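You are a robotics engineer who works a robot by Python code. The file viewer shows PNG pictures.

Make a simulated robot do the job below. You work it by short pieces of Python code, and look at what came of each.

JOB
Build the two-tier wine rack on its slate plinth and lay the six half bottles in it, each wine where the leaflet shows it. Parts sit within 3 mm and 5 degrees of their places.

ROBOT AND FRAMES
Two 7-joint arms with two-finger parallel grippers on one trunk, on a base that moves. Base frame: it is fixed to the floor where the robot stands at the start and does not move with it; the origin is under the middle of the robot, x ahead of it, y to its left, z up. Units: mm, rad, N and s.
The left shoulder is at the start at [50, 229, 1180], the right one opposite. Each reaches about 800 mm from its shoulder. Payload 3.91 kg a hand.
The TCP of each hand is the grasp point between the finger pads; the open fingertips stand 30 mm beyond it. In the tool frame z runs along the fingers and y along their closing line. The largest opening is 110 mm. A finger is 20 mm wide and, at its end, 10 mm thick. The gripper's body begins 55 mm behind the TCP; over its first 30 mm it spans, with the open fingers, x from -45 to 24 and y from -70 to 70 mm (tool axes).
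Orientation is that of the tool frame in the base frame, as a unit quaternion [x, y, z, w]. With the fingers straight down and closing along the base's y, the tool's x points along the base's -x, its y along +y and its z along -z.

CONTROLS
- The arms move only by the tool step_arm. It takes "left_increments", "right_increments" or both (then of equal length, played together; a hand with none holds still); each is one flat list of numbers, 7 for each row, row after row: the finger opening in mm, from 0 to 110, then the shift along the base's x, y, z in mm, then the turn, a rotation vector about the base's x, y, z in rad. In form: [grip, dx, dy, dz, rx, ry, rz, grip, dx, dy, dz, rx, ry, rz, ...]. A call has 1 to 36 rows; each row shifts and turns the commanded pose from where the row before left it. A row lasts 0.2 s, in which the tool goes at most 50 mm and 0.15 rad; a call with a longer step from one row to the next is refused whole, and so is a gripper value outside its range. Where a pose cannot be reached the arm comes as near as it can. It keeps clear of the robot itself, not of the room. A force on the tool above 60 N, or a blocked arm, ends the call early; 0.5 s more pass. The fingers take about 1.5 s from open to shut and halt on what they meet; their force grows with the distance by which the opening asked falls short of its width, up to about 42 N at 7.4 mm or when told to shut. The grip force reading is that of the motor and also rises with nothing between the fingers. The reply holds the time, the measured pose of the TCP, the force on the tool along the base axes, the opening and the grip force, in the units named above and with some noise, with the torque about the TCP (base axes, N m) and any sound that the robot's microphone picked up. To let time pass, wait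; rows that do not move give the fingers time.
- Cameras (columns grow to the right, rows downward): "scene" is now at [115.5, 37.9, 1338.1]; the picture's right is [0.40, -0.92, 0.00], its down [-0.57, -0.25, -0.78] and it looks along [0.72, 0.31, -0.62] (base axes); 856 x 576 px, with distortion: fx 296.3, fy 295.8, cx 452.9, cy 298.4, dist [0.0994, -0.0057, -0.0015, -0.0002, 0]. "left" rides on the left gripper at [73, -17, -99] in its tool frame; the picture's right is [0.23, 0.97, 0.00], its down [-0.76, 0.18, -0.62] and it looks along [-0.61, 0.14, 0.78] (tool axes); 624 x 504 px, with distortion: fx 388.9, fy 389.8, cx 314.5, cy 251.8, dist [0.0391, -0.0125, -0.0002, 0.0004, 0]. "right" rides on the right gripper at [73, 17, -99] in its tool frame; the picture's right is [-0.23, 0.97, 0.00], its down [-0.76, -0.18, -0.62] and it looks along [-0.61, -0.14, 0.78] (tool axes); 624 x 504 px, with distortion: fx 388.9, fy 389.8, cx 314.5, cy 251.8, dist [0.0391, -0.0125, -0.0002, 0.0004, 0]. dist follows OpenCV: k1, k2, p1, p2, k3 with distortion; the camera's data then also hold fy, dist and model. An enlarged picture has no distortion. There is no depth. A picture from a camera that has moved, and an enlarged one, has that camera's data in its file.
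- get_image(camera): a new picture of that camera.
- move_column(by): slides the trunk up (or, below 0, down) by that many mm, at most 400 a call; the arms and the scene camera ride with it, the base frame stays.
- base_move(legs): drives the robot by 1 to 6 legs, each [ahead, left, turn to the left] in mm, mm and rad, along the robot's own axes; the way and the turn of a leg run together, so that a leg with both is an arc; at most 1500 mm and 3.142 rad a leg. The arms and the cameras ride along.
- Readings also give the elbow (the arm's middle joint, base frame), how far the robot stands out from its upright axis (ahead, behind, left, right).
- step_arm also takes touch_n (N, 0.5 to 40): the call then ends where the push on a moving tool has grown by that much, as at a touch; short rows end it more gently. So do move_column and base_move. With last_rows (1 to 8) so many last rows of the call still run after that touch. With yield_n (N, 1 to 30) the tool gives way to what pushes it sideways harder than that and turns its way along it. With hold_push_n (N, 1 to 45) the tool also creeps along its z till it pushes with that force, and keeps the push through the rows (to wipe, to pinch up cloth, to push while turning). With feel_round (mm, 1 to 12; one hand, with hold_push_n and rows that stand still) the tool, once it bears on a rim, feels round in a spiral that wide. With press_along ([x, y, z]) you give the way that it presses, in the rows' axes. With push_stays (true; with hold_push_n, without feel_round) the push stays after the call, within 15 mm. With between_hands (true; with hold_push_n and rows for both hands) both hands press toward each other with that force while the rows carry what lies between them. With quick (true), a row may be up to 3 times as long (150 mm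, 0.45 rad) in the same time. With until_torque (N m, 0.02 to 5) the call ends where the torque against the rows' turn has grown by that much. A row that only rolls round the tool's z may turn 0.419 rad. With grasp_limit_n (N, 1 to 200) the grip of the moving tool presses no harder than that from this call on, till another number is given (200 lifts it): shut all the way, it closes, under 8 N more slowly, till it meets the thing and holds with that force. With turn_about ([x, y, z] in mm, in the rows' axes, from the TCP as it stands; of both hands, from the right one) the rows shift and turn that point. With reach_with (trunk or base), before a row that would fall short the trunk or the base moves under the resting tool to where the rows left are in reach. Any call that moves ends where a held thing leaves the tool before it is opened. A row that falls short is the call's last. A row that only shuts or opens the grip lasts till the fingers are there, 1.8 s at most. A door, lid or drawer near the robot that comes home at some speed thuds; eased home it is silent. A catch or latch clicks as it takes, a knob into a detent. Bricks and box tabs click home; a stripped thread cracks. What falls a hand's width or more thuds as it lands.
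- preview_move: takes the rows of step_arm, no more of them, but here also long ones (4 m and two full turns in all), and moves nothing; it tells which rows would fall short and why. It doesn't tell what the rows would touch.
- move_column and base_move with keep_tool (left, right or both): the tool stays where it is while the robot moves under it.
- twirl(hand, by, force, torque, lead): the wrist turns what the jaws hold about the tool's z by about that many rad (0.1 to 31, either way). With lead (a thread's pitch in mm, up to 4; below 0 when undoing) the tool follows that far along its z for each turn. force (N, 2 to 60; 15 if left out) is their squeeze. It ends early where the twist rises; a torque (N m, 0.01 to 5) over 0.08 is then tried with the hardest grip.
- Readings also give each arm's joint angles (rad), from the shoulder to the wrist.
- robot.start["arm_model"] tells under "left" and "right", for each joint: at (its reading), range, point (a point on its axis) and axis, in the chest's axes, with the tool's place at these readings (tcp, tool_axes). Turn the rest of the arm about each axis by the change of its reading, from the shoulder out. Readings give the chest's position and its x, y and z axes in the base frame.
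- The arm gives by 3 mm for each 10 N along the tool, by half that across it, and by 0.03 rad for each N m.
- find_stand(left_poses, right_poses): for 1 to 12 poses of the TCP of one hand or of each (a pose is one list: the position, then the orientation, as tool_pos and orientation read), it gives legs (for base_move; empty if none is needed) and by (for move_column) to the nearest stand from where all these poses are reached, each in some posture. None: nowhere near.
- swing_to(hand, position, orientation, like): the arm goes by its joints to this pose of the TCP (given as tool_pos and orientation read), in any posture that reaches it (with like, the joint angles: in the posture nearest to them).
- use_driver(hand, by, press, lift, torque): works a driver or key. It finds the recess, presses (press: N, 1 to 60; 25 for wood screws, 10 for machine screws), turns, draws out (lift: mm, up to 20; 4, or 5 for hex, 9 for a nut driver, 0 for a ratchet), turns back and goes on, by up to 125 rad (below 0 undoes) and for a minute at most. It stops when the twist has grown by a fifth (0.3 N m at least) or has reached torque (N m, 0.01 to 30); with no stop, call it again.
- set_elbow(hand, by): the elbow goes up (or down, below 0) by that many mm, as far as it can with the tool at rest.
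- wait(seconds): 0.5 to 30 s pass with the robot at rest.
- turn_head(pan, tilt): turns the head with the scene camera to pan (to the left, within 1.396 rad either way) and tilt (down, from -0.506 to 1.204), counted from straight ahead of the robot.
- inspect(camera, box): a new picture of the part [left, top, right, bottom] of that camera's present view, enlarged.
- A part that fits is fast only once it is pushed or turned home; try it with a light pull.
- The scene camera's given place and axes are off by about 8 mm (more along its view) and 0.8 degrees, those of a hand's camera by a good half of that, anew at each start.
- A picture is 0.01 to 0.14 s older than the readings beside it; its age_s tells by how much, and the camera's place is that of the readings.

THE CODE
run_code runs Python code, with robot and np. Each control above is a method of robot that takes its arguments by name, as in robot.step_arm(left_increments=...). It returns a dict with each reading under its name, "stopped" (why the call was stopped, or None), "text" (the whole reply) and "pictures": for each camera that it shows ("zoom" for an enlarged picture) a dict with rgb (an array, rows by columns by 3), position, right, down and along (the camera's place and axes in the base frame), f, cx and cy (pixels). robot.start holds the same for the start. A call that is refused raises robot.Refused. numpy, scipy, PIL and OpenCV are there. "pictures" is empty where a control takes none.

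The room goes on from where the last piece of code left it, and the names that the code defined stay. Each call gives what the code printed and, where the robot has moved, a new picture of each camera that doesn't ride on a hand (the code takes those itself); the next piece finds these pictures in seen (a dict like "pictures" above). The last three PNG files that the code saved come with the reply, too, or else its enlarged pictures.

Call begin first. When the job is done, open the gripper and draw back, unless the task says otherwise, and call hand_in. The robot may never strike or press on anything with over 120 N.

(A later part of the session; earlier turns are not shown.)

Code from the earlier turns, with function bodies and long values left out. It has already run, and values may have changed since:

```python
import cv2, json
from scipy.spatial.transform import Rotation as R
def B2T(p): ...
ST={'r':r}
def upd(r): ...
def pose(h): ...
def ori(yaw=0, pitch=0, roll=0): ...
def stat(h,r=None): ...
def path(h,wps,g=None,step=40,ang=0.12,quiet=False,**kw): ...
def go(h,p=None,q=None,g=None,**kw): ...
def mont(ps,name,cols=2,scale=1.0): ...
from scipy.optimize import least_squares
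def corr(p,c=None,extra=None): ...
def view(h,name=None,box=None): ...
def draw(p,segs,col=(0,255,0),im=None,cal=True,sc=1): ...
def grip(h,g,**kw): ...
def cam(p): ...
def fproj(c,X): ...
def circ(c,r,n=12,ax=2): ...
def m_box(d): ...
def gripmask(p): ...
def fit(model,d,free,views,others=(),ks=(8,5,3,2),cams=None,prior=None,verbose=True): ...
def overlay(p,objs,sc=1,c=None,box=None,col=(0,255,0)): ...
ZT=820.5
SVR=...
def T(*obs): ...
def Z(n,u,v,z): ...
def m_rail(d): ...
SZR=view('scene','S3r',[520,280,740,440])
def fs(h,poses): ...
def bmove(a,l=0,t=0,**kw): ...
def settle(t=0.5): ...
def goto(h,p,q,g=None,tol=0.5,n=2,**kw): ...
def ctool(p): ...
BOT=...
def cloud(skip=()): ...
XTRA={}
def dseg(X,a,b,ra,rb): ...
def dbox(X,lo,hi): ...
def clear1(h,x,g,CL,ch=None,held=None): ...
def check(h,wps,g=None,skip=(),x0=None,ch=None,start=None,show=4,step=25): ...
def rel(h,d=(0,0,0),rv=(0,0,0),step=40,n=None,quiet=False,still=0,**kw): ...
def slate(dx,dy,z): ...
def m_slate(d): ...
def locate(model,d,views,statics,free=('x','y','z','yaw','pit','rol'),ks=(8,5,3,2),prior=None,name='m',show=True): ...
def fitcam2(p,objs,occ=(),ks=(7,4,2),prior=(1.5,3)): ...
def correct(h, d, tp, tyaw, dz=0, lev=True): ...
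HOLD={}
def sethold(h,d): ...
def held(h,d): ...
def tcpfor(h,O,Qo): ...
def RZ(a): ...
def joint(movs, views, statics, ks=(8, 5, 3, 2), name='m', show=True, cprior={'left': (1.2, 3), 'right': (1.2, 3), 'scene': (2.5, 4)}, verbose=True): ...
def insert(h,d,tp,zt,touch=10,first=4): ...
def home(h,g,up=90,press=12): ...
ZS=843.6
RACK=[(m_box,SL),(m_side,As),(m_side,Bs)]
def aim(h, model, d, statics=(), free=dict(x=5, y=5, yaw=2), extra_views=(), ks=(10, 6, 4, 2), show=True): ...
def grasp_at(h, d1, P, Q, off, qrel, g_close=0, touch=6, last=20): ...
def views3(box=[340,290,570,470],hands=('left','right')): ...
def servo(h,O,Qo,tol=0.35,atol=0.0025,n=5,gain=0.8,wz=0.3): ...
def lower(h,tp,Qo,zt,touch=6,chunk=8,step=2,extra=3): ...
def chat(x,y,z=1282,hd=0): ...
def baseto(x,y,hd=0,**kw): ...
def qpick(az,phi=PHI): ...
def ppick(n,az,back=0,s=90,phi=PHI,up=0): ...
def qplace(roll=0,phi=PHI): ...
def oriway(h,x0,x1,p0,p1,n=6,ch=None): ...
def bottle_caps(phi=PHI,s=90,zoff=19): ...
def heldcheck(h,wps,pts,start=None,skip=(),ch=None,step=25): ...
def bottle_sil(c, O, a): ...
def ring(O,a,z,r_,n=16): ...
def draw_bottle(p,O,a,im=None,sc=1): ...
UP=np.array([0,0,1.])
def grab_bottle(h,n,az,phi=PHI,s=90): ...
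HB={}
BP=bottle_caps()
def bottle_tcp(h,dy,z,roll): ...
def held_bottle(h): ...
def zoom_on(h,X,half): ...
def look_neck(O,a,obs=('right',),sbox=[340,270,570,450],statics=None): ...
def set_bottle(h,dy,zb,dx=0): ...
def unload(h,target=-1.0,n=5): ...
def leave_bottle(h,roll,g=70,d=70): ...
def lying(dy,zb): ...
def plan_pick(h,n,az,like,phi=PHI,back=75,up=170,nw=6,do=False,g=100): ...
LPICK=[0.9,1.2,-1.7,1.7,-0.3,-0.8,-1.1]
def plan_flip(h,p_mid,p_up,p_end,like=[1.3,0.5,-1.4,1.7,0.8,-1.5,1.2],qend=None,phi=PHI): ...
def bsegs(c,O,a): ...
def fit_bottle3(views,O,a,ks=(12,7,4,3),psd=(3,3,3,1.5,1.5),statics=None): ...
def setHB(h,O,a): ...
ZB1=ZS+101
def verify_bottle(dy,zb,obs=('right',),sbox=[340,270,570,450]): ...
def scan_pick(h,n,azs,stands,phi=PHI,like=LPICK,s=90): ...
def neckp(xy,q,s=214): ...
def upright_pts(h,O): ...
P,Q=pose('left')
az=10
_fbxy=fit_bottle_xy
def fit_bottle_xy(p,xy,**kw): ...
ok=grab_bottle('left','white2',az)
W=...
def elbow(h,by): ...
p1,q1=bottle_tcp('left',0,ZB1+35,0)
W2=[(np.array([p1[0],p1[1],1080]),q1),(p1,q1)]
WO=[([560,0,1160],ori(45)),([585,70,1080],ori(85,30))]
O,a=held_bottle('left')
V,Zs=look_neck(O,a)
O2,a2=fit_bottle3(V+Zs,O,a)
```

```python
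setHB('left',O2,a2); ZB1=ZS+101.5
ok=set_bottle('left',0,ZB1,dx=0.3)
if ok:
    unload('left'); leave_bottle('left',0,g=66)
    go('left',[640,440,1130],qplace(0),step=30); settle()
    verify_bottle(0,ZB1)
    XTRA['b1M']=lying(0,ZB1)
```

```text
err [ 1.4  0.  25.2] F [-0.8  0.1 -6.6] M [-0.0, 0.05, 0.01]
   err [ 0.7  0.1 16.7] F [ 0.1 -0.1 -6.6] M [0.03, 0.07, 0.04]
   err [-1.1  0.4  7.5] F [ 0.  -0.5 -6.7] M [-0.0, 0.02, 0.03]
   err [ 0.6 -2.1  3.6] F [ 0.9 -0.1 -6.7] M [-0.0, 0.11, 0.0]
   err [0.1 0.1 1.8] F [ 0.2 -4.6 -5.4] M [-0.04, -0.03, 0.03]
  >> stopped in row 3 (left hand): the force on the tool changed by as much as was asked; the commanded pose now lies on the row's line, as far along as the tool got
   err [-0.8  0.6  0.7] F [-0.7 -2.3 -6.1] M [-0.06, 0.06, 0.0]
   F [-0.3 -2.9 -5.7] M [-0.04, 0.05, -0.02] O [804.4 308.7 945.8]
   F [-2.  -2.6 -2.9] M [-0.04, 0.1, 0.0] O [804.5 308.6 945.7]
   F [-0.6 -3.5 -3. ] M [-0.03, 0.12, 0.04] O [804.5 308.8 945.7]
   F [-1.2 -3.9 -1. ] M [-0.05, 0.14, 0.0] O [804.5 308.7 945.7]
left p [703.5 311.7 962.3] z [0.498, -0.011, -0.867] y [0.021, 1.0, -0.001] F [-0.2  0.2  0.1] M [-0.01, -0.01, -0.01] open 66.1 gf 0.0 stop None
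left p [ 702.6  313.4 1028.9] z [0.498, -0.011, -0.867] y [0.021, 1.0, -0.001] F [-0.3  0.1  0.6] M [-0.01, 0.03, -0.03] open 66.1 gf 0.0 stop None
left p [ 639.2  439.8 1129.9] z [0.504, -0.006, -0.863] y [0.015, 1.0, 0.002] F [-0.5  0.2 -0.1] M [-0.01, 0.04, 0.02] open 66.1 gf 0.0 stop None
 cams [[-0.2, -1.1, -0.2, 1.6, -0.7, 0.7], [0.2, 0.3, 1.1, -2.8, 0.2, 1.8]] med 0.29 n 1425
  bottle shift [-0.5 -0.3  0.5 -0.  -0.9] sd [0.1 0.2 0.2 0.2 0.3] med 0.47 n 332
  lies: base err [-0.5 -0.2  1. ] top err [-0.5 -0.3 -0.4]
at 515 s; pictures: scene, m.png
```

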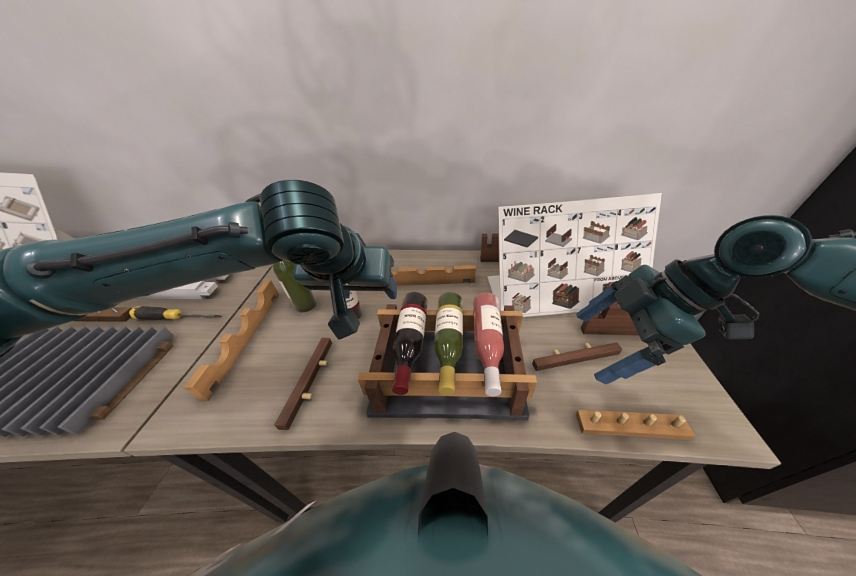

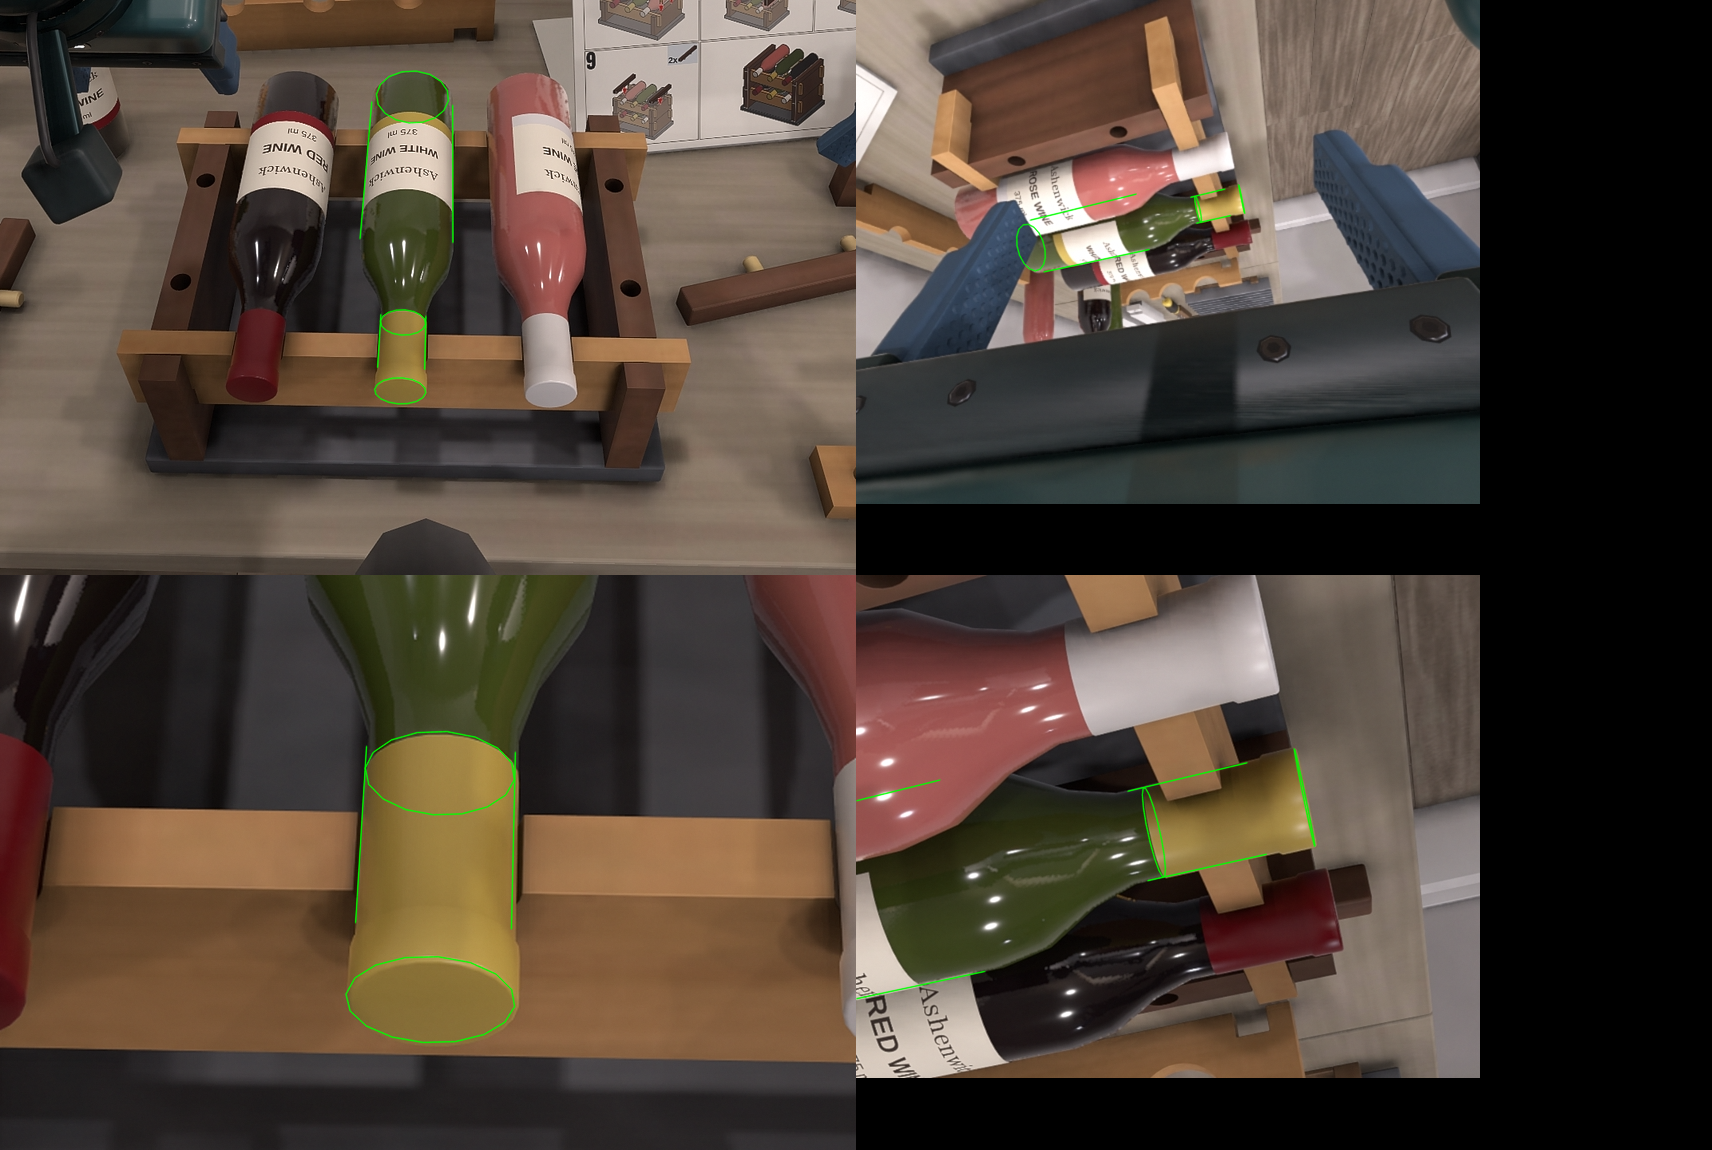

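```python
go('left',[560,600,1220],ori(0),g=110)
go('right',[540,0,1120],ori(89),g=30)
baseto(245,380)
DW=[[566.1,16.5],[565,-33.6],[564,-83.3],[563.3,-133.1]]
qd=ori(89.2)
check('right',[([565,-20,1000],qd),([566,16.5,930],qd),([566,16.5,876],qd)],g=30)
path('right',[([565,-20,1000],qd),([565,-60,930],qd)]); settle(); va=view('right',None,[200,60,440,250])
go('right',[566,16.5,925],qd); settle(); vb=view('right',None,[200,60,440,250])
vs=zoom_on('scene',[565,-60,850],60)
def dowel_segs(c,O,a,L=40,r_=6):
    u=np.cross(a,O-c['position']); u/=np.linalg.norm(u)
    return [(O+a*2+u*r_*s_,O+a*(L-1.5)+u*r_*s_) for s_ in(-1,1)]+list(ring(O,a,L,r_-1.2))
def draw_dowels(p,L):
    c=cam(p); return draw(c,sum([dowel_segs(c,O,a) for O,a in L],[]),cal=False)
L=[(np.array([x,y,ZT]),UP) for x,y in DW]
mont([draw_dowels(p,L) for p in (va,vb,vs)],'m')
```

```text
left p [ 560.6  597.7 1221.9] z [0.001, -0.006, -1.0] y [0.002, 1.0, -0.006] F [-0.2  0.6 -0.5] M [0.06, 0.03, -0.01] open 109.9 gf 0.1 stop None
right p [ 539.4    1.1 1122.1] z [0.006, -0.001, -1.0] y [-1.0, 0.013, -0.006] F [ 0.2 -0.6 -0.5] M [-0.02, 0.01, -0.01] open 30.2 gf 0.1 stop None
base [ 245.4  380.5 1285. ] hd -0.3 dt 1.7 None []
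-> [ 565.  -20. 1000.] err 0.0 margin 0.33 j [1.08, 1.56, -1.41, 2.12, 1.39, -1.29, -0.98] elb [ 313. -159. 1278.] [('R3', 'fing', 134), ('A', 'fing', 146), ('table', 'any', 149), ('b1R', 'fing', 169)]
-> [566.   16.5 930. ] err 0.0 margin 0.40 j [0.97, 1.41, -1.51, 2.07, 1.21, -1.16, -0.82] elb [ 351. -152. 1246.] [('table', 'any', 79), ('R3', 'body', 92), ('A', 'body', 107), ('capR', 'fing', 126)]
-> [566.   16.5 876. ] err 0.0 margin 0.48 j [0.89, 1.32, -1.57, 1.96, 1.13, -1.04, -0.8] elb [ 368. -144. 1225.] [('table', 'any', 25), ('R3', 'body', 82), ('A', 'body', 99), ('capR', 'fing', 104)]
right p [564.8 -60.2 932.4] z [0.002, 0.001, -1.0] y [-1.0, 0.013, -0.002] F [ 0.1 -0.3  0.4] M [0.01, -0.05, -0.02] open 30.2 gf 0.0 stop None
right p [563.9  14.4 924.6] z [0.003, -0.001, -1.0] y [-1.0, 0.013, -0.003] F [-0.6 -0.8 -0.9] M [0.01, -0.03, -0.03] open 30.2 gf 0.1 stop None
at 525 s; pictures: scene, m.png
```

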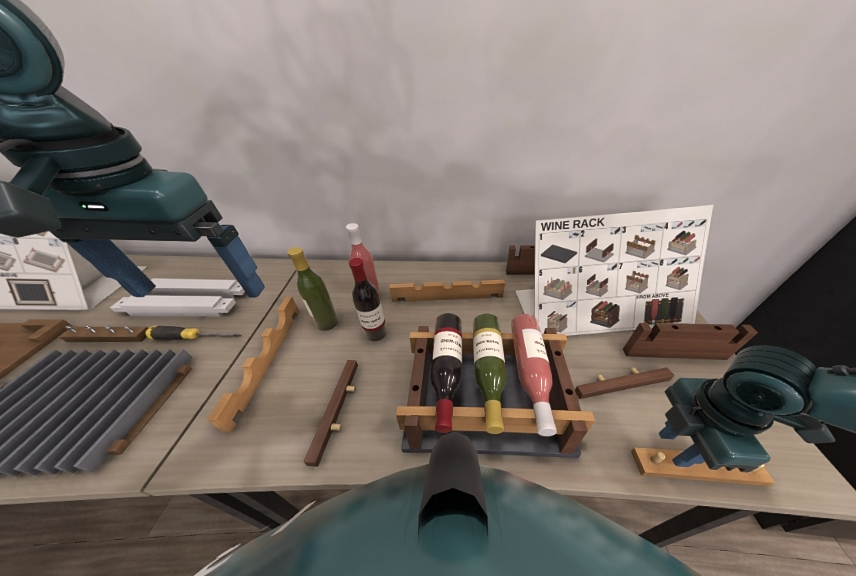

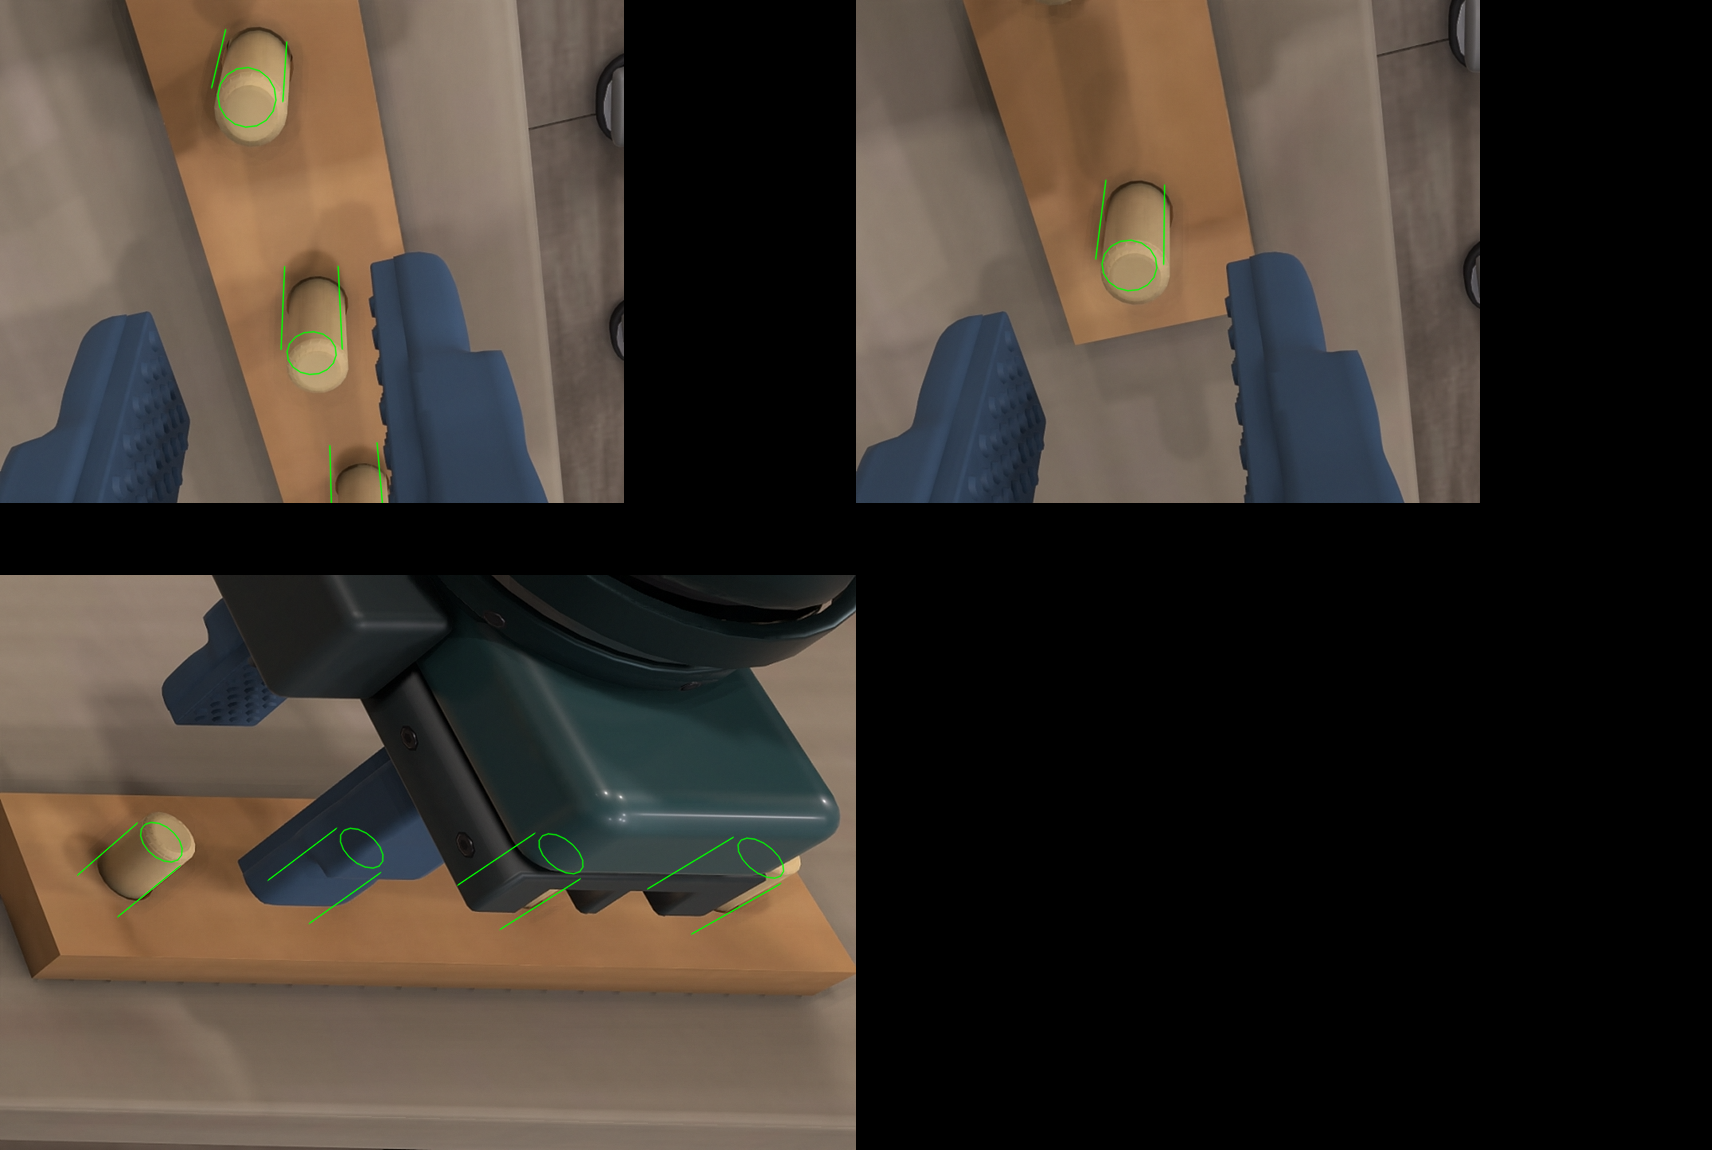

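```python
print(T((vb,277,272),(vs,168,260)))
def m_holder(d):
    S,poly,t=m_box(d)
    R_=[circ([x,0,d['Ht']],4.3,10) for x in(-75,-25,25,75)]
    return np.concatenate([S]+R_),poly,t
HD=dict(L=200,H=18,t=48,Ht=44,x=564,y=-58,z=ZT,yaw=89)
vv=[va,vb,vs,SZR]+SVR
HD,=joint([(m_holder,HD,dict(x=3,y=3,yaw=1,L=8,H=5,t=6,Ht=4))],vv,[],ks=(14,9,6,4,2),show=False)
mont([overlay(p,[(m_holder,HD)]) for p in (va,vb,vs,SZR)],'m')
```

```text
[565.7  16.3 864.3] [0.6, 0.6]
[565.7  16.3 864.3]
 cams [[-0.4, 0.5, -2.1, -0.8, 3.5, 0.8], [1.0, 0.9, -2.0, 1.3, 10.6, 2.8], [2.0, -0.9, -0.3, 2.0, -2.6, -0.6], [-0.7, -0.3, 0.6, 0.8, 2.4, -1.0], [-1.2, 0.4, 1.3, 0.7, 2.0, -0.5], [0.0, -0.2, 0.1, -0.6, 0.0, -0.9], [0.5, -0.9, -0.9, -2.7, -0.9, -0.8], [-0.1, -0.4, -0.3, -0.0, -0.2, 0.0]] med 0.18 n 1122
   x=563.93(0.58) y=-58.35(0.58) yaw=89.18(0.07) L=200.02(0.26) H=17.98(0.16) t=42.71(0.12) Ht=44.80(0.24)
at 525 s; pictures: m.png
```

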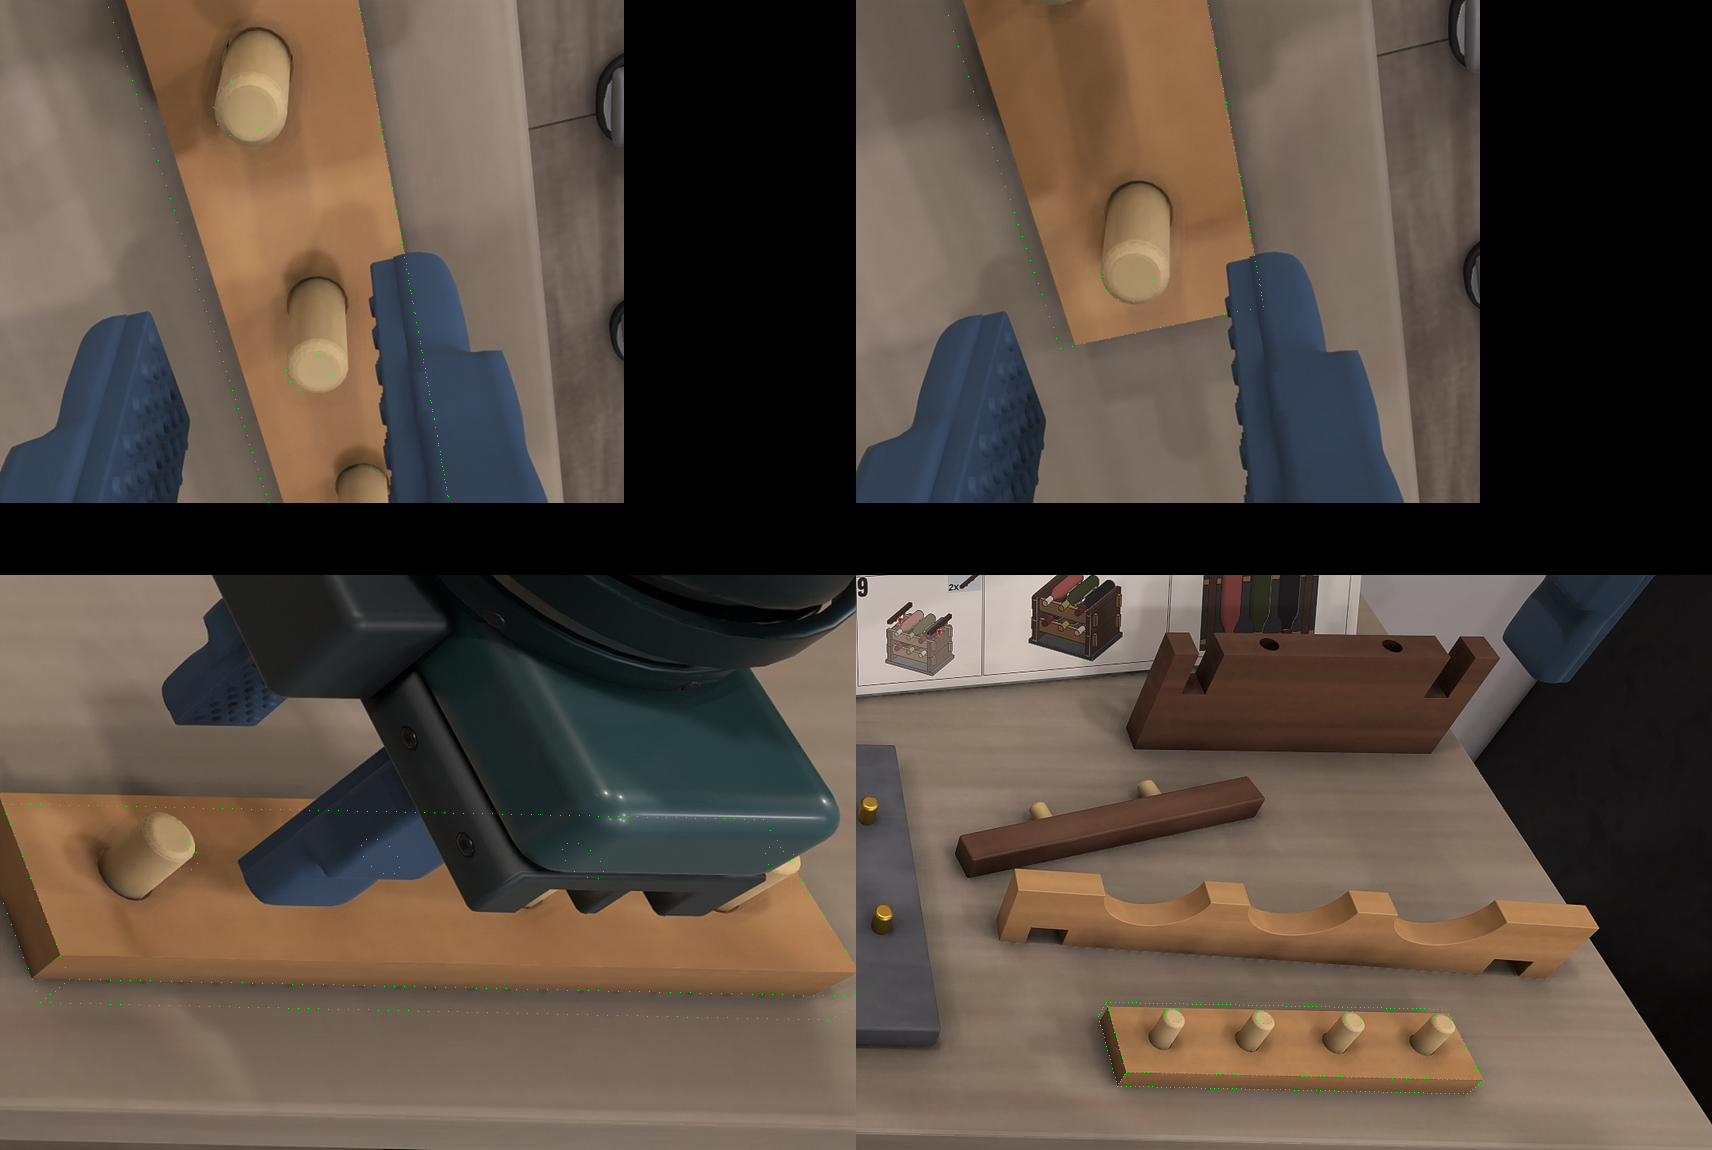

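```python
from scipy.spatial import ConvexHull
def fit_dowel(p,O,a,z0,z1,free=(0,1),ks=(16,9,5,3),r_=6.0,ch0=False,c=None):
    # outline of a chamfered dowel between heights z0..z1 along a; fits shifts along the world axes in free
    c=c or cam(p); im=cv2.GaussianBlur(p['rgb'].astype(np.float32),(0,0),1.0); sc=(im[...,1]+5)/(im[...,0]+5)*200+0.15*im[...,1]
    rings=[(z1-1.3,r_),(z1,r_-1.3)]+([(z0+1.3,r_),(z0,r_-1.3)] if ch0 else [(z0,r_)])
    X0=np.concatenate([ring(O,a,z,rr,32)[:,0] for z,rr in rings]); x=np.zeros(3); gm=gripmask(p); Hh,W=gm.shape
    fl=cv2.GaussianBlur(np.sqrt(p['rgb'].astype(np.float32)+8)*16,(0,0),0.8)
    for k in ks:
        uv=fproj(c,X0+x); hv=ConvexHull(uv).vertices; Xs=[];N=[]
        for i,j in zip(hv,np.roll(hv,-1)):
            e=uv[j]-uv[i]; l=np.linalg.norm(e); n=max(1,int(l/5))
            for t in (np.arange(n)+.5)/n: Xs.append(X0[i]+(X0[j]-X0[i])*t); N.append([e[1]/l,-e[0]/l])
        Xs=np.array(Xs);N=np.array(N); u=fproj(c,Xs+x)
        ok=(u[:,0]>k+2)&(u[:,0]<W-k-3)&(u[:,1]>k+2)&(u[:,1]<Hh-k-3); ok[ok]&=~gm[u[ok,1].astype(int),u[ok,0].astype(int)]
        if not ch0: ok&=(Xs-O)@a>z0+1
        off=np.arange(-k-1,k+1.01,.5); Pn=(u[:,None]+N[:,None]*off[None,:,None]).astype(np.float32)
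        prof=cv2.remap(fl,Pn[...,0],Pn[...,1],cv2.INTER_LINEAR); g=np.linalg.norm(prof[:,2:]-prof[:,:-2],axis=2)*np.exp(-(off[1:-1]/k)**2/2); j=g.argmax(1); ok&=g.max(1)>2
        pos=u+N*off[1:-1][j][:,None]
        def f(y):
            xx=np.zeros(3); xx[list(free)]=y; return ((fproj(c,Xs+xx)-pos)*N).sum(1)[ok]
        s=least_squares(f,x[list(free)],loss='cauchy',f_scale=max(1,k/4)); x[list(free)]=s.x
    out=p['rgb'].copy(); cv2.polylines(out,[np.round(fproj(c,X0+x)[ConvexHull(fproj(c,X0+x)).vertices]*16).astype(np.int32)],True,(0,255,0),1,cv2.LINE_AA,4)
    print('  dowel shift',x,'n',ok.sum(),'med %.2f'%np.median(np.abs(s.fun))); return O+x,out
DBOX=[200,60,440,250]
def pick_dowel(i):
    x,y=DW[i]; goto('right',np.array([x,y,915.]),qd,g=30,n=1); settle()
    v=view('right',None,DBOX); O,im=fit_dowel(v,np.array([x,y,ZT+4]),UP,14,40)
    P,Q=ctool(v); P0,Q0=pose('right'); Ot=O+(P0-P)
    tgt=Ot+[0,0,40-15+30]
    r=go('right',tgt+[0,0,17],qd,step=10,quiet=True)
    P1,_=pose('right'); r=go('right',tgt,qd,step=4,touch_n=4,quiet=True)
    if r['stopped']: return None,im
    P1,Q1=pose('right'); e=tgt-P1
    if np.linalg.norm(e[:2])>1.0: rel('right',e*0.6,quiet=True)
    print('  miss',pose('right')[0]-tgt)
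    grip('right',18); grip('right',0); settle(); stat('right')
    P1,Q1=pose('right'); o=Q1.inv().apply(Ot-P1); o[1]=0; a=Q1.inv().apply(UP); a[1]=0; HB['right']=(o,a/np.linalg.norm(a))
    r=rel('right',[0,0,24],step=3,touch_n=6); rel('right',[0,0,30],step=15)
    return True,im
grasp_lim=None
ok,im=pick_dowel(0); settle()
O,a=held_bottle('right'); v=view('right',None,DBOX); P,Q=ctool(v); o_,a_=HB['right']
O2,im2=fit_dowel(v,P+Q.apply(o_),Q.apply(a_),0,40,ch0=True,ks=(9,5,3)); print(o_,Q.inv().apply(O2-P))
mont([im,im2,zoom_on('scene',O,60)],'m')
```

```text
right p [565.4  17.7 915. ] z [0.003, 0.002, -1.0] y [-1.0, 0.013, -0.003] F [-1.4  0.1  0.1] M [0.0, -0.02, 0.02] open 30.2 gf 0.1 stop None
  dowel shift [-2.   0.2  0. ] n 40 med 0.02
  miss [ 0.9 -0.   0.1]
right p [566.4  17.1 881.4] z [-0.004, -0.001, -1.0] y [-1.0, 0.018, 0.004] F [-1.1  0.5  1.1] M [-0.01, 0.09, 0.0] open 10.2 gf 41.8 stop None
right p [566.6  17.2 905. ] z [-0.003, -0.002, -1.0] y [-1.0, 0.018, 0.003] F [-1.3  0.4  0.8] M [0.04, 0.04, -0.02] open 10.2 gf 42.5 stop None
right p [567.3  15.8 934.6] z [-0.003, -0.002, -1.0] y [-1.0, 0.018, 0.003] F [-0.6 -0.3  0.3] M [-0.04, -0.05, -0.02] open 10.2 gf 42.0 stop None
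  dowel shift [-0.2  0.1  0. ] n 35 med 0.50
[-0.6  0.  55.5] [-0.6  0.2 55.5]
at 535 s; pictures: scene, m.png
```

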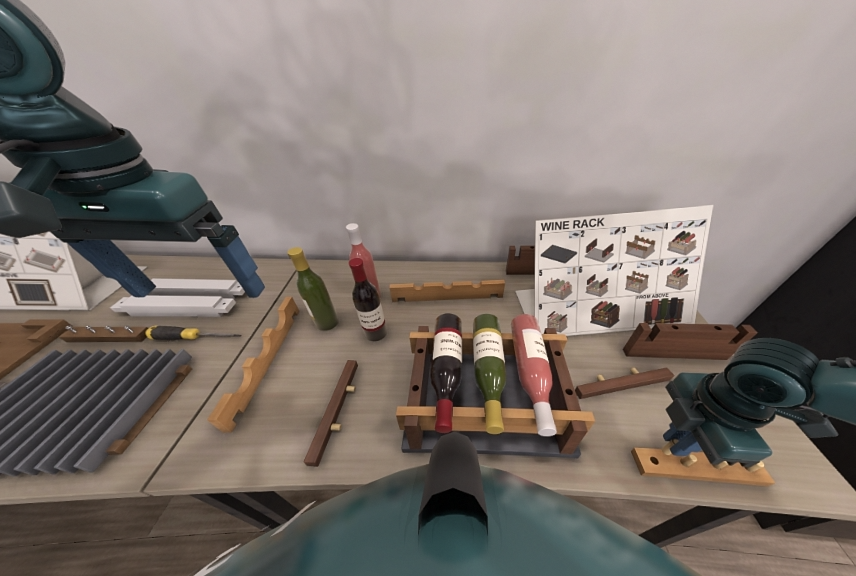

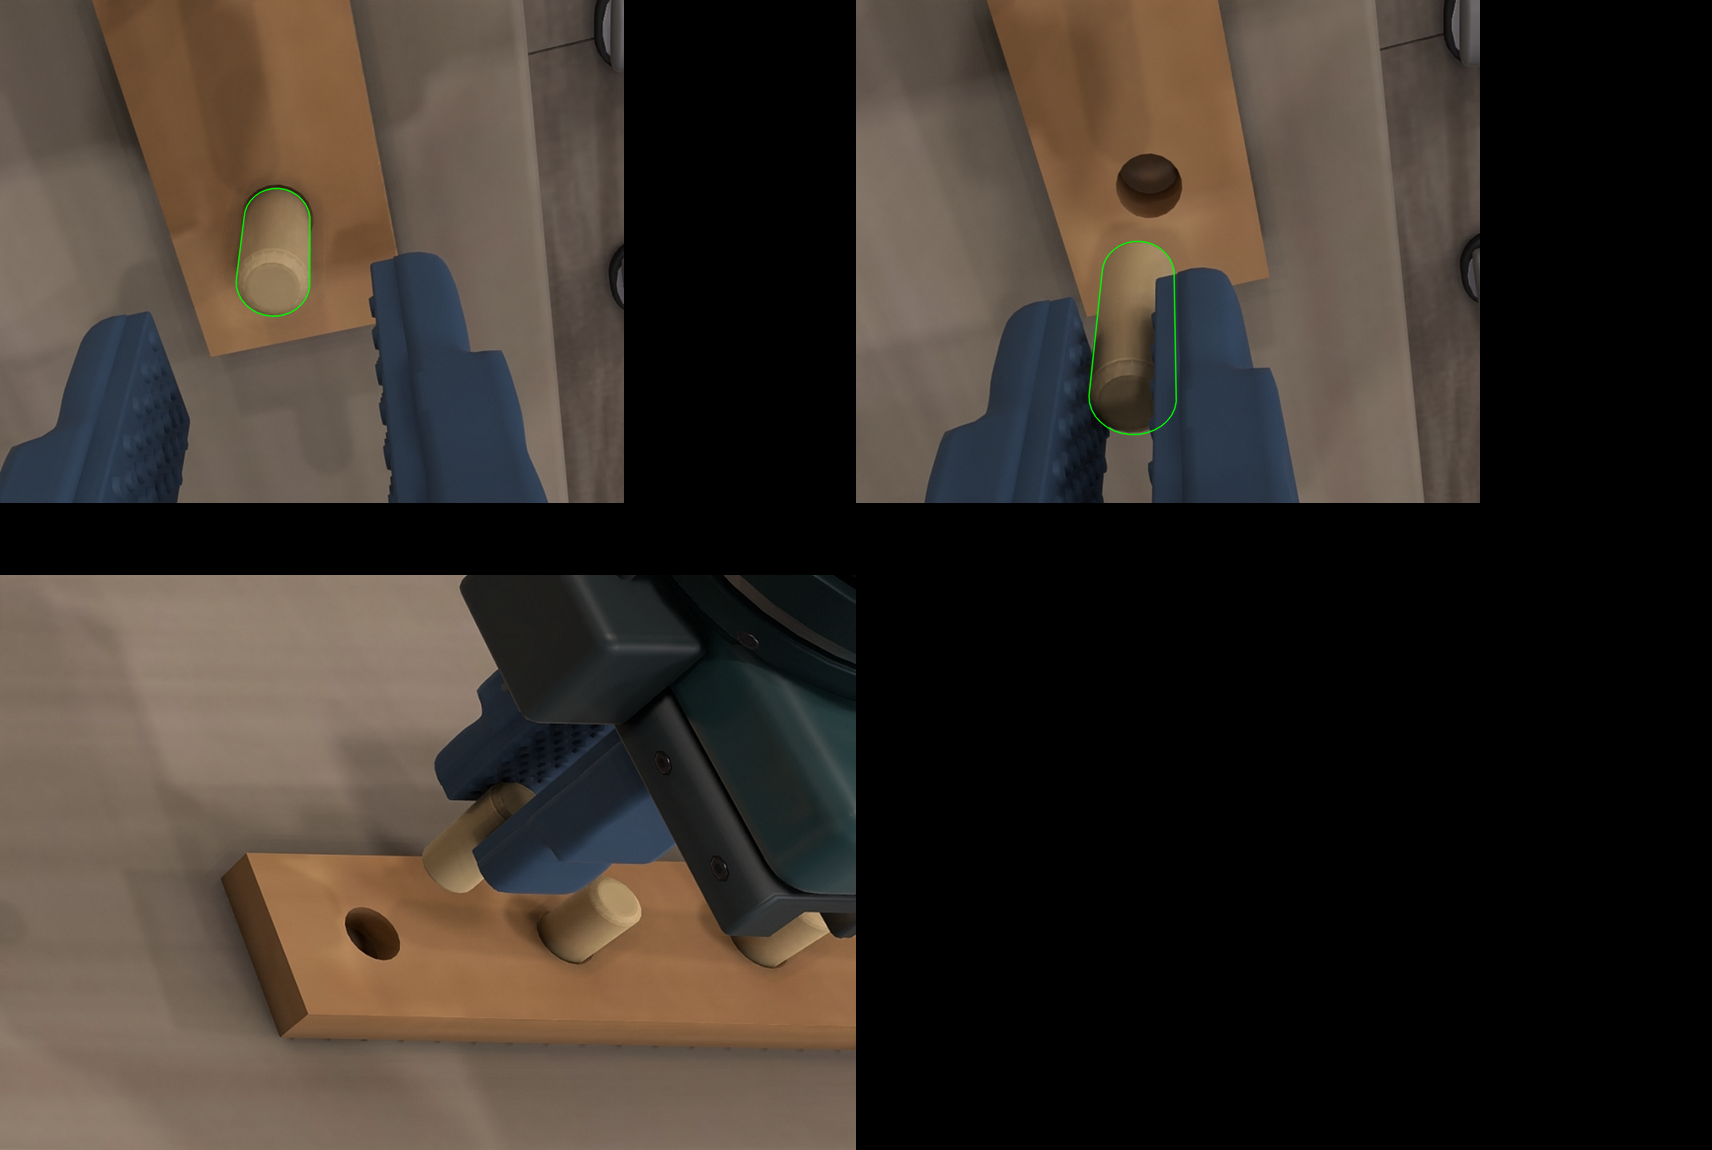

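```python
def true_tool(p):
    P,Q=ctool(p); c0=corr(p); e=p['extra']; dR=R.from_rotvec(e[3:]/1000)
    return c0['position']+e[:3]+dR.apply(P-c0['position']),dR*Q
def hover_dowel(dx,dy,ztop,statics):
    hole=slate(dx,dy,ztop); o,a=HB['right']
    P,_=pose('right'); p1=hole+[0,0,22]-qd.apply(o)
    path('right',[([P[0],P[1],1075],qd),([p1[0],p1[1],1075],qd)],quiet=True)
    goto('right',p1,qd,n=1); settle()
    return hole
def measure_dowel(hole,statics,show=True):
    v=view('right',None,DBOX); vf=view('right'); P,Q=ctool(v); o_,a_=HB['right']
    O2,im2=fit_dowel(v,P+Q.apply(o_),Q.apply(a_),0,40,ch0=True,ks=(9,5,3)); o2=Q.inv().apply(O2-P)
    if np.linalg.norm(o2-o_)>1.5: print('  in-hand changed',o2-o_)
    # mask the dowel itself
    for p in (v,vf):
        X=np.concatenate([ring(O2,Q.apply(a_),z,7.5)[:,0] for z in(-1,41)]); uv=fproj(cam(p),X); m=gripmask(p).astype(np.uint8); cv2.fillConvexPoly(m,cv2.convexHull(uv.astype(np.int32)),1); p['gm']=m>0
    joint([],[vf],statics,ks=(8,5,3,2),show=False); v['extra']=vf['extra']
    # hole ring in the enlarged picture
    c=cam(v); u0,v0=fproj(c,hole)[0]
    dh=dict(x=hole[0],y=hole[1],z=hole[2],yaw=0)
    mh=lambda d:(circ([0,0,0],6.25,32),[(0,-9),(1,-9),(1,-8)],0.1)
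    dh=fit(mh,dh,['x','y'],[v],ks=(10,6,3),verbose=False); hv=np.array([dh['x'],dh['y'],hole[2]])
    Pt,Qt=true_tool(vf); Ow=Pt+Qt.apply(o2)-(hv-hole)
    print('  hole seen off by',hv-hole,'dowel rel hole',Ow-hole)
    P0,Q0=pose('right'); HOLD['right']=(Q0.inv().apply(Ow-P0),Q0.inv()*R.align_vectors([Qt.apply(a_),[1,0,0]],[[0,0,1],[1,0,0]],weights=[1000,1])[0])
    im=draw(c,list(ring(hv,UP,0,6.25,24)),(255,0,0),im2,cal=False)
    return im,overlay(vf,statics)
hole=hover_dowel(42,140,ZS+100,RACK)
ims=measure_dowel(hole,RACK); mont(ims,'m')
```

```text
right p [ 725.1  449.2 1021. ] z [-0.007, 0.003, -1.0] y [-1.0, 0.013, 0.007] F [-0.   1.1 -0.2] M [-0.01, -0.04, -0.03] open 10.2 gf 42.0 stop None
  dowel shift [-0.2 -0.   0. ] n 35 med 0.39
 cams [[0.7, 0.6, 0.0, -1.7, -2.1, 0.9]] med 0.15 n 241
  hole seen off by [0.  0.1 0. ] dowel rel hole [ 0.1 -1.4 22.6]
at 540 s; pictures: scene, m.png
```

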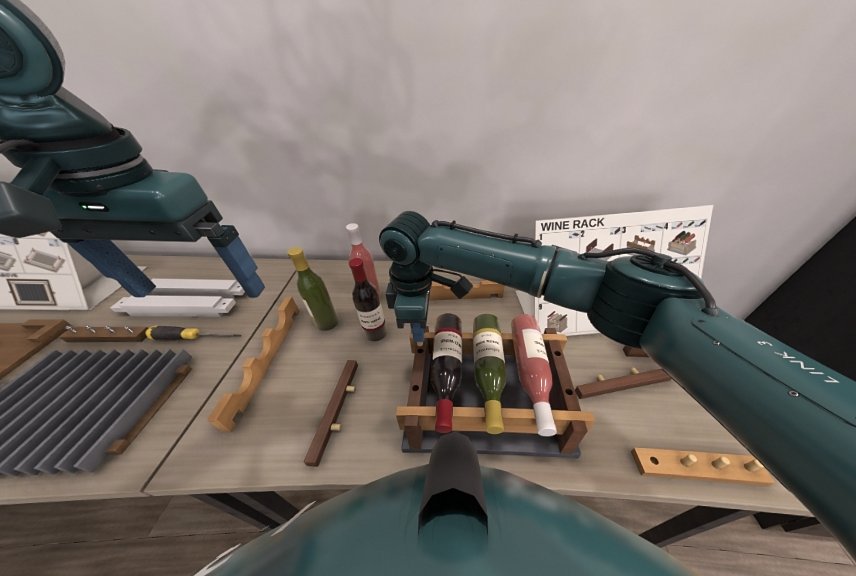

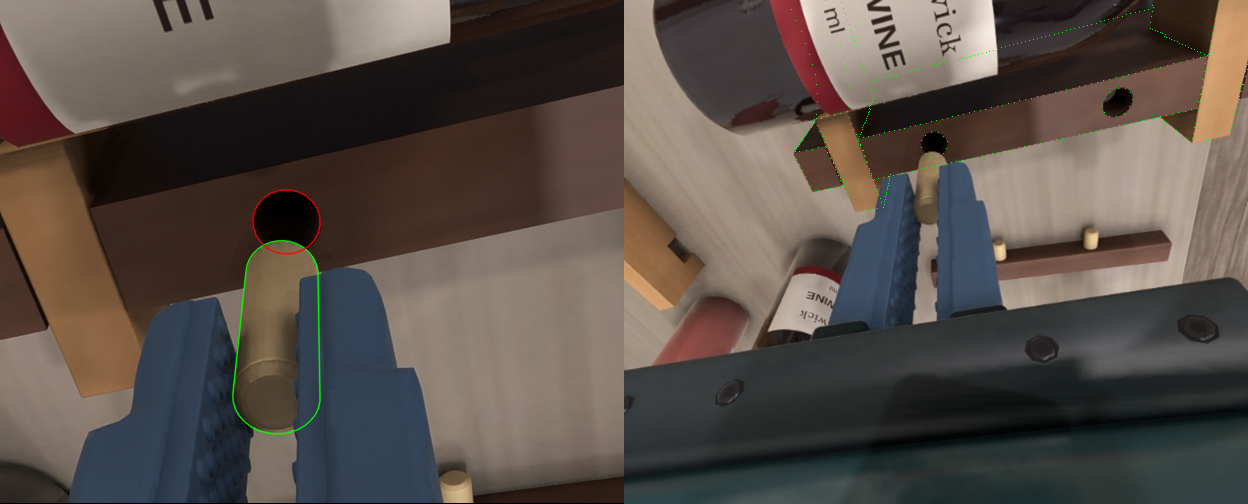

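```python
I3=R.identity()
def seat_dowel(hole):
    servo('right',hole+[0,0,5],I3,n=3,gain=0.5,tol=0.5,atol=0.006)
    rem=lower('right',hole,I3,hole[2]-20,touch=6,chunk=7,extra=3)
    return rem
rem=seat_dowel(hole)
mont([view('right',None,DBOX),zoom_on('scene',hole,40)],'m')
```

```text
servo 2 [-1.2  0.  -0.4] [ 2.3  5.3 -2.8] F [ 0.8 -0.4  1.5]
   rem 19.7 exy [1.3 0.4] F [-0.6  0.2 -0.1] M [0.0, 0.01, 0.0] None
   rem 12.6 exy [0.4 0.8] F [ 0.5 -0.6  0.3] M [-0.01, 0.05, -0.01] None
   rem 6.5 exy [ 1.1 -1.2] F [ 0.2 -1.8  1.3] M [-0.08, 0.02, 0.0] None
   rem 0.6 exy [-0.1  1. ] F [-0.6 -1.4  4.6] M [-0.05, -0.0, -0.01] None
  >> stopped in row 2 (right hand): the force on the tool changed by as much as was asked; the commanded pose now lies on the row's line, as far along as the tool got
   rem 1.1 exy [-0.2  0.8] F [-3.3 -0.6 -0.7] M [-0.03, 0.06, -0.04] stopped in row 2 (right hand): the force on the tool changed by as much as was asked; the commanded pose now lies on the row's line, as far along as the tool got
at 548 s; pictures: scene, m.png
```

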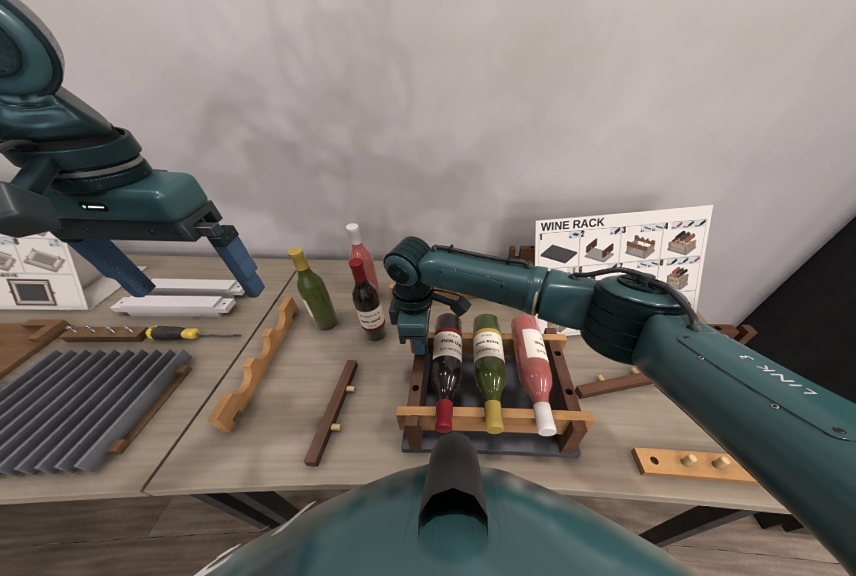

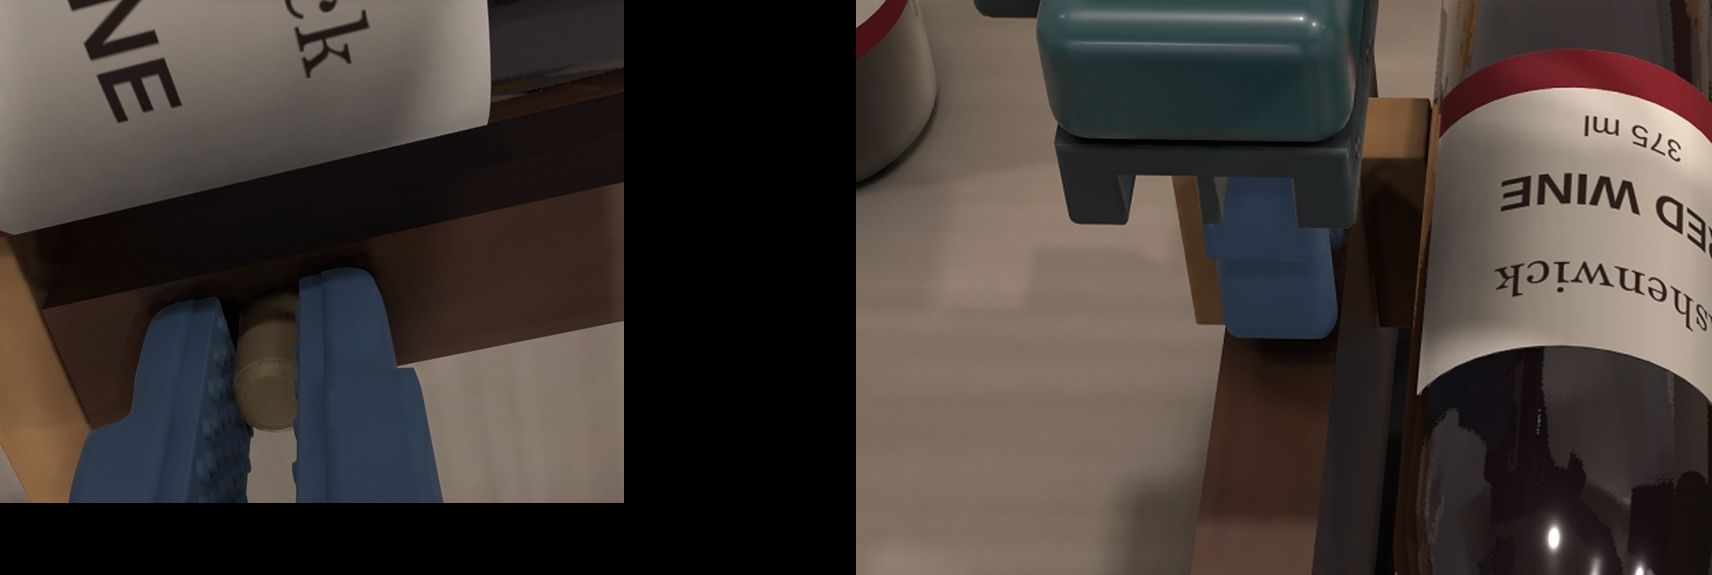

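```python
def leave_dowel():
    rel('right',[0,0,-2],step=1,touch_n=8,quiet=True)
    grip('right',26); rel('right',[0,0,40],step=10,quiet=True); P,_=pose('right'); go('right',[P[0],P[1],1075],qd,quiet=True)
def do_dowel(i,dx,dy):
    path('right',[([600,50,1075],qd),([DW[i][0],DW[i][1],1000],qd)],g=30,quiet=True)
    ok,im=pick_dowel(i)
    if not ok or not 8<ST['r']['right_opening']<13: mont([im],'m'); return False
    hole=hover_dowel(dx,dy,ZS+100,RACK); ims=measure_dowel(hole,RACK)
    rem=seat_dowel(hole); mont([im,*ims,view('right',None,DBOX)],'m')
    if rem<3: leave_dowel(); return True
    return False
leave_dowel()
print(do_dowel(1,-42,140))
```

```text
right p [567.3 -32.5 915.3] z [-0.001, -0.003, -1.0] y [-1.0, 0.008, 0.001] F [ 0.3 -0.6  0.1] M [0.0, 0.01, 0.02] open 30.4 gf 0.1 stop None
  dowel shift [-0.8  1.2  0. ] n 41 med 0.44
  miss [0.3 0.9 1. ]
right p [565.5 -32.3 879. ] z [0.002, 0.008, -1.0] y [-1.0, 0.013, -0.002] F [-3.1  0.6  0.5] M [-0.01, 0.08, -0.02] open 10.5 gf 41.7 stop None
right p [566.7 -32.7 903.4] z [0.004, 0.005, -1.0] y [-1.0, 0.013, -0.004] F [-0.7 -0.2  0.5] M [0.0, 0.0, -0.02] open 10.5 gf 42.7 stop None
right p [565.9 -31.9 934.1] z [0.004, 0.005, -1.0] y [-1.0, 0.013, -0.004] F [-0.1 -0.1  0.5] M [-0.01, 0.04, -0.03] open 10.5 gf 42.0 stop None
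right p [ 638.8  450.5 1020.7] z [-0.005, -0.003, -1.0] y [-1.0, 0.013, 0.005] F [1.  0.4 0.2] M [0.0, -0.02, 0.0] open 10.5 gf 42.9 stop None
  dowel shift [0.3 0.6 0. ] n 34 med 0.44
 cams [[1.0, 0.3, 1.8, -2.8, -2.2, 2.5]] med 0.23 n 315
  hole seen off by [-0.2  0.1  0. ] dowel rel hole [-0.5 -2.5 21.9]
  servo 2 [-0.   0.9 -0.3] [4.3 4.7 0.1] F [-0.3  0.  -0.4]
   rem 17.4 exy [ 2.  -0.2] F [-0.2 -0.3 -0.2] M [0.01, 0.03, 0.0] None
   rem 10.8 exy [-0.3  1.4] F [ 0.1  0.2 -0.5] M [0.04, -0.05, 0.02] None
   rem 3.8 exy [-0.5 -0.1] F [ 1.  -1.  -0.5] M [-0.01, -0.07, 0.03] None
   rem -1.5 exy [-0.3 -0.2] F [ 2.3 -1.2  0.3] M [-0.01, -0.1, -0.05] None
   rem -1.5 exy [-0.4 -0.2] F [ 1.9 -0.3  4.9] M [-0.01, -0.08, 0.0] None
   rem -1.5 exy [-0.3 -0.3] F [ 2.1 -1.9  6.4] M [-0.05, -0.09, 0.04] None
True
at 584 s; pictures: scene, m.png
```

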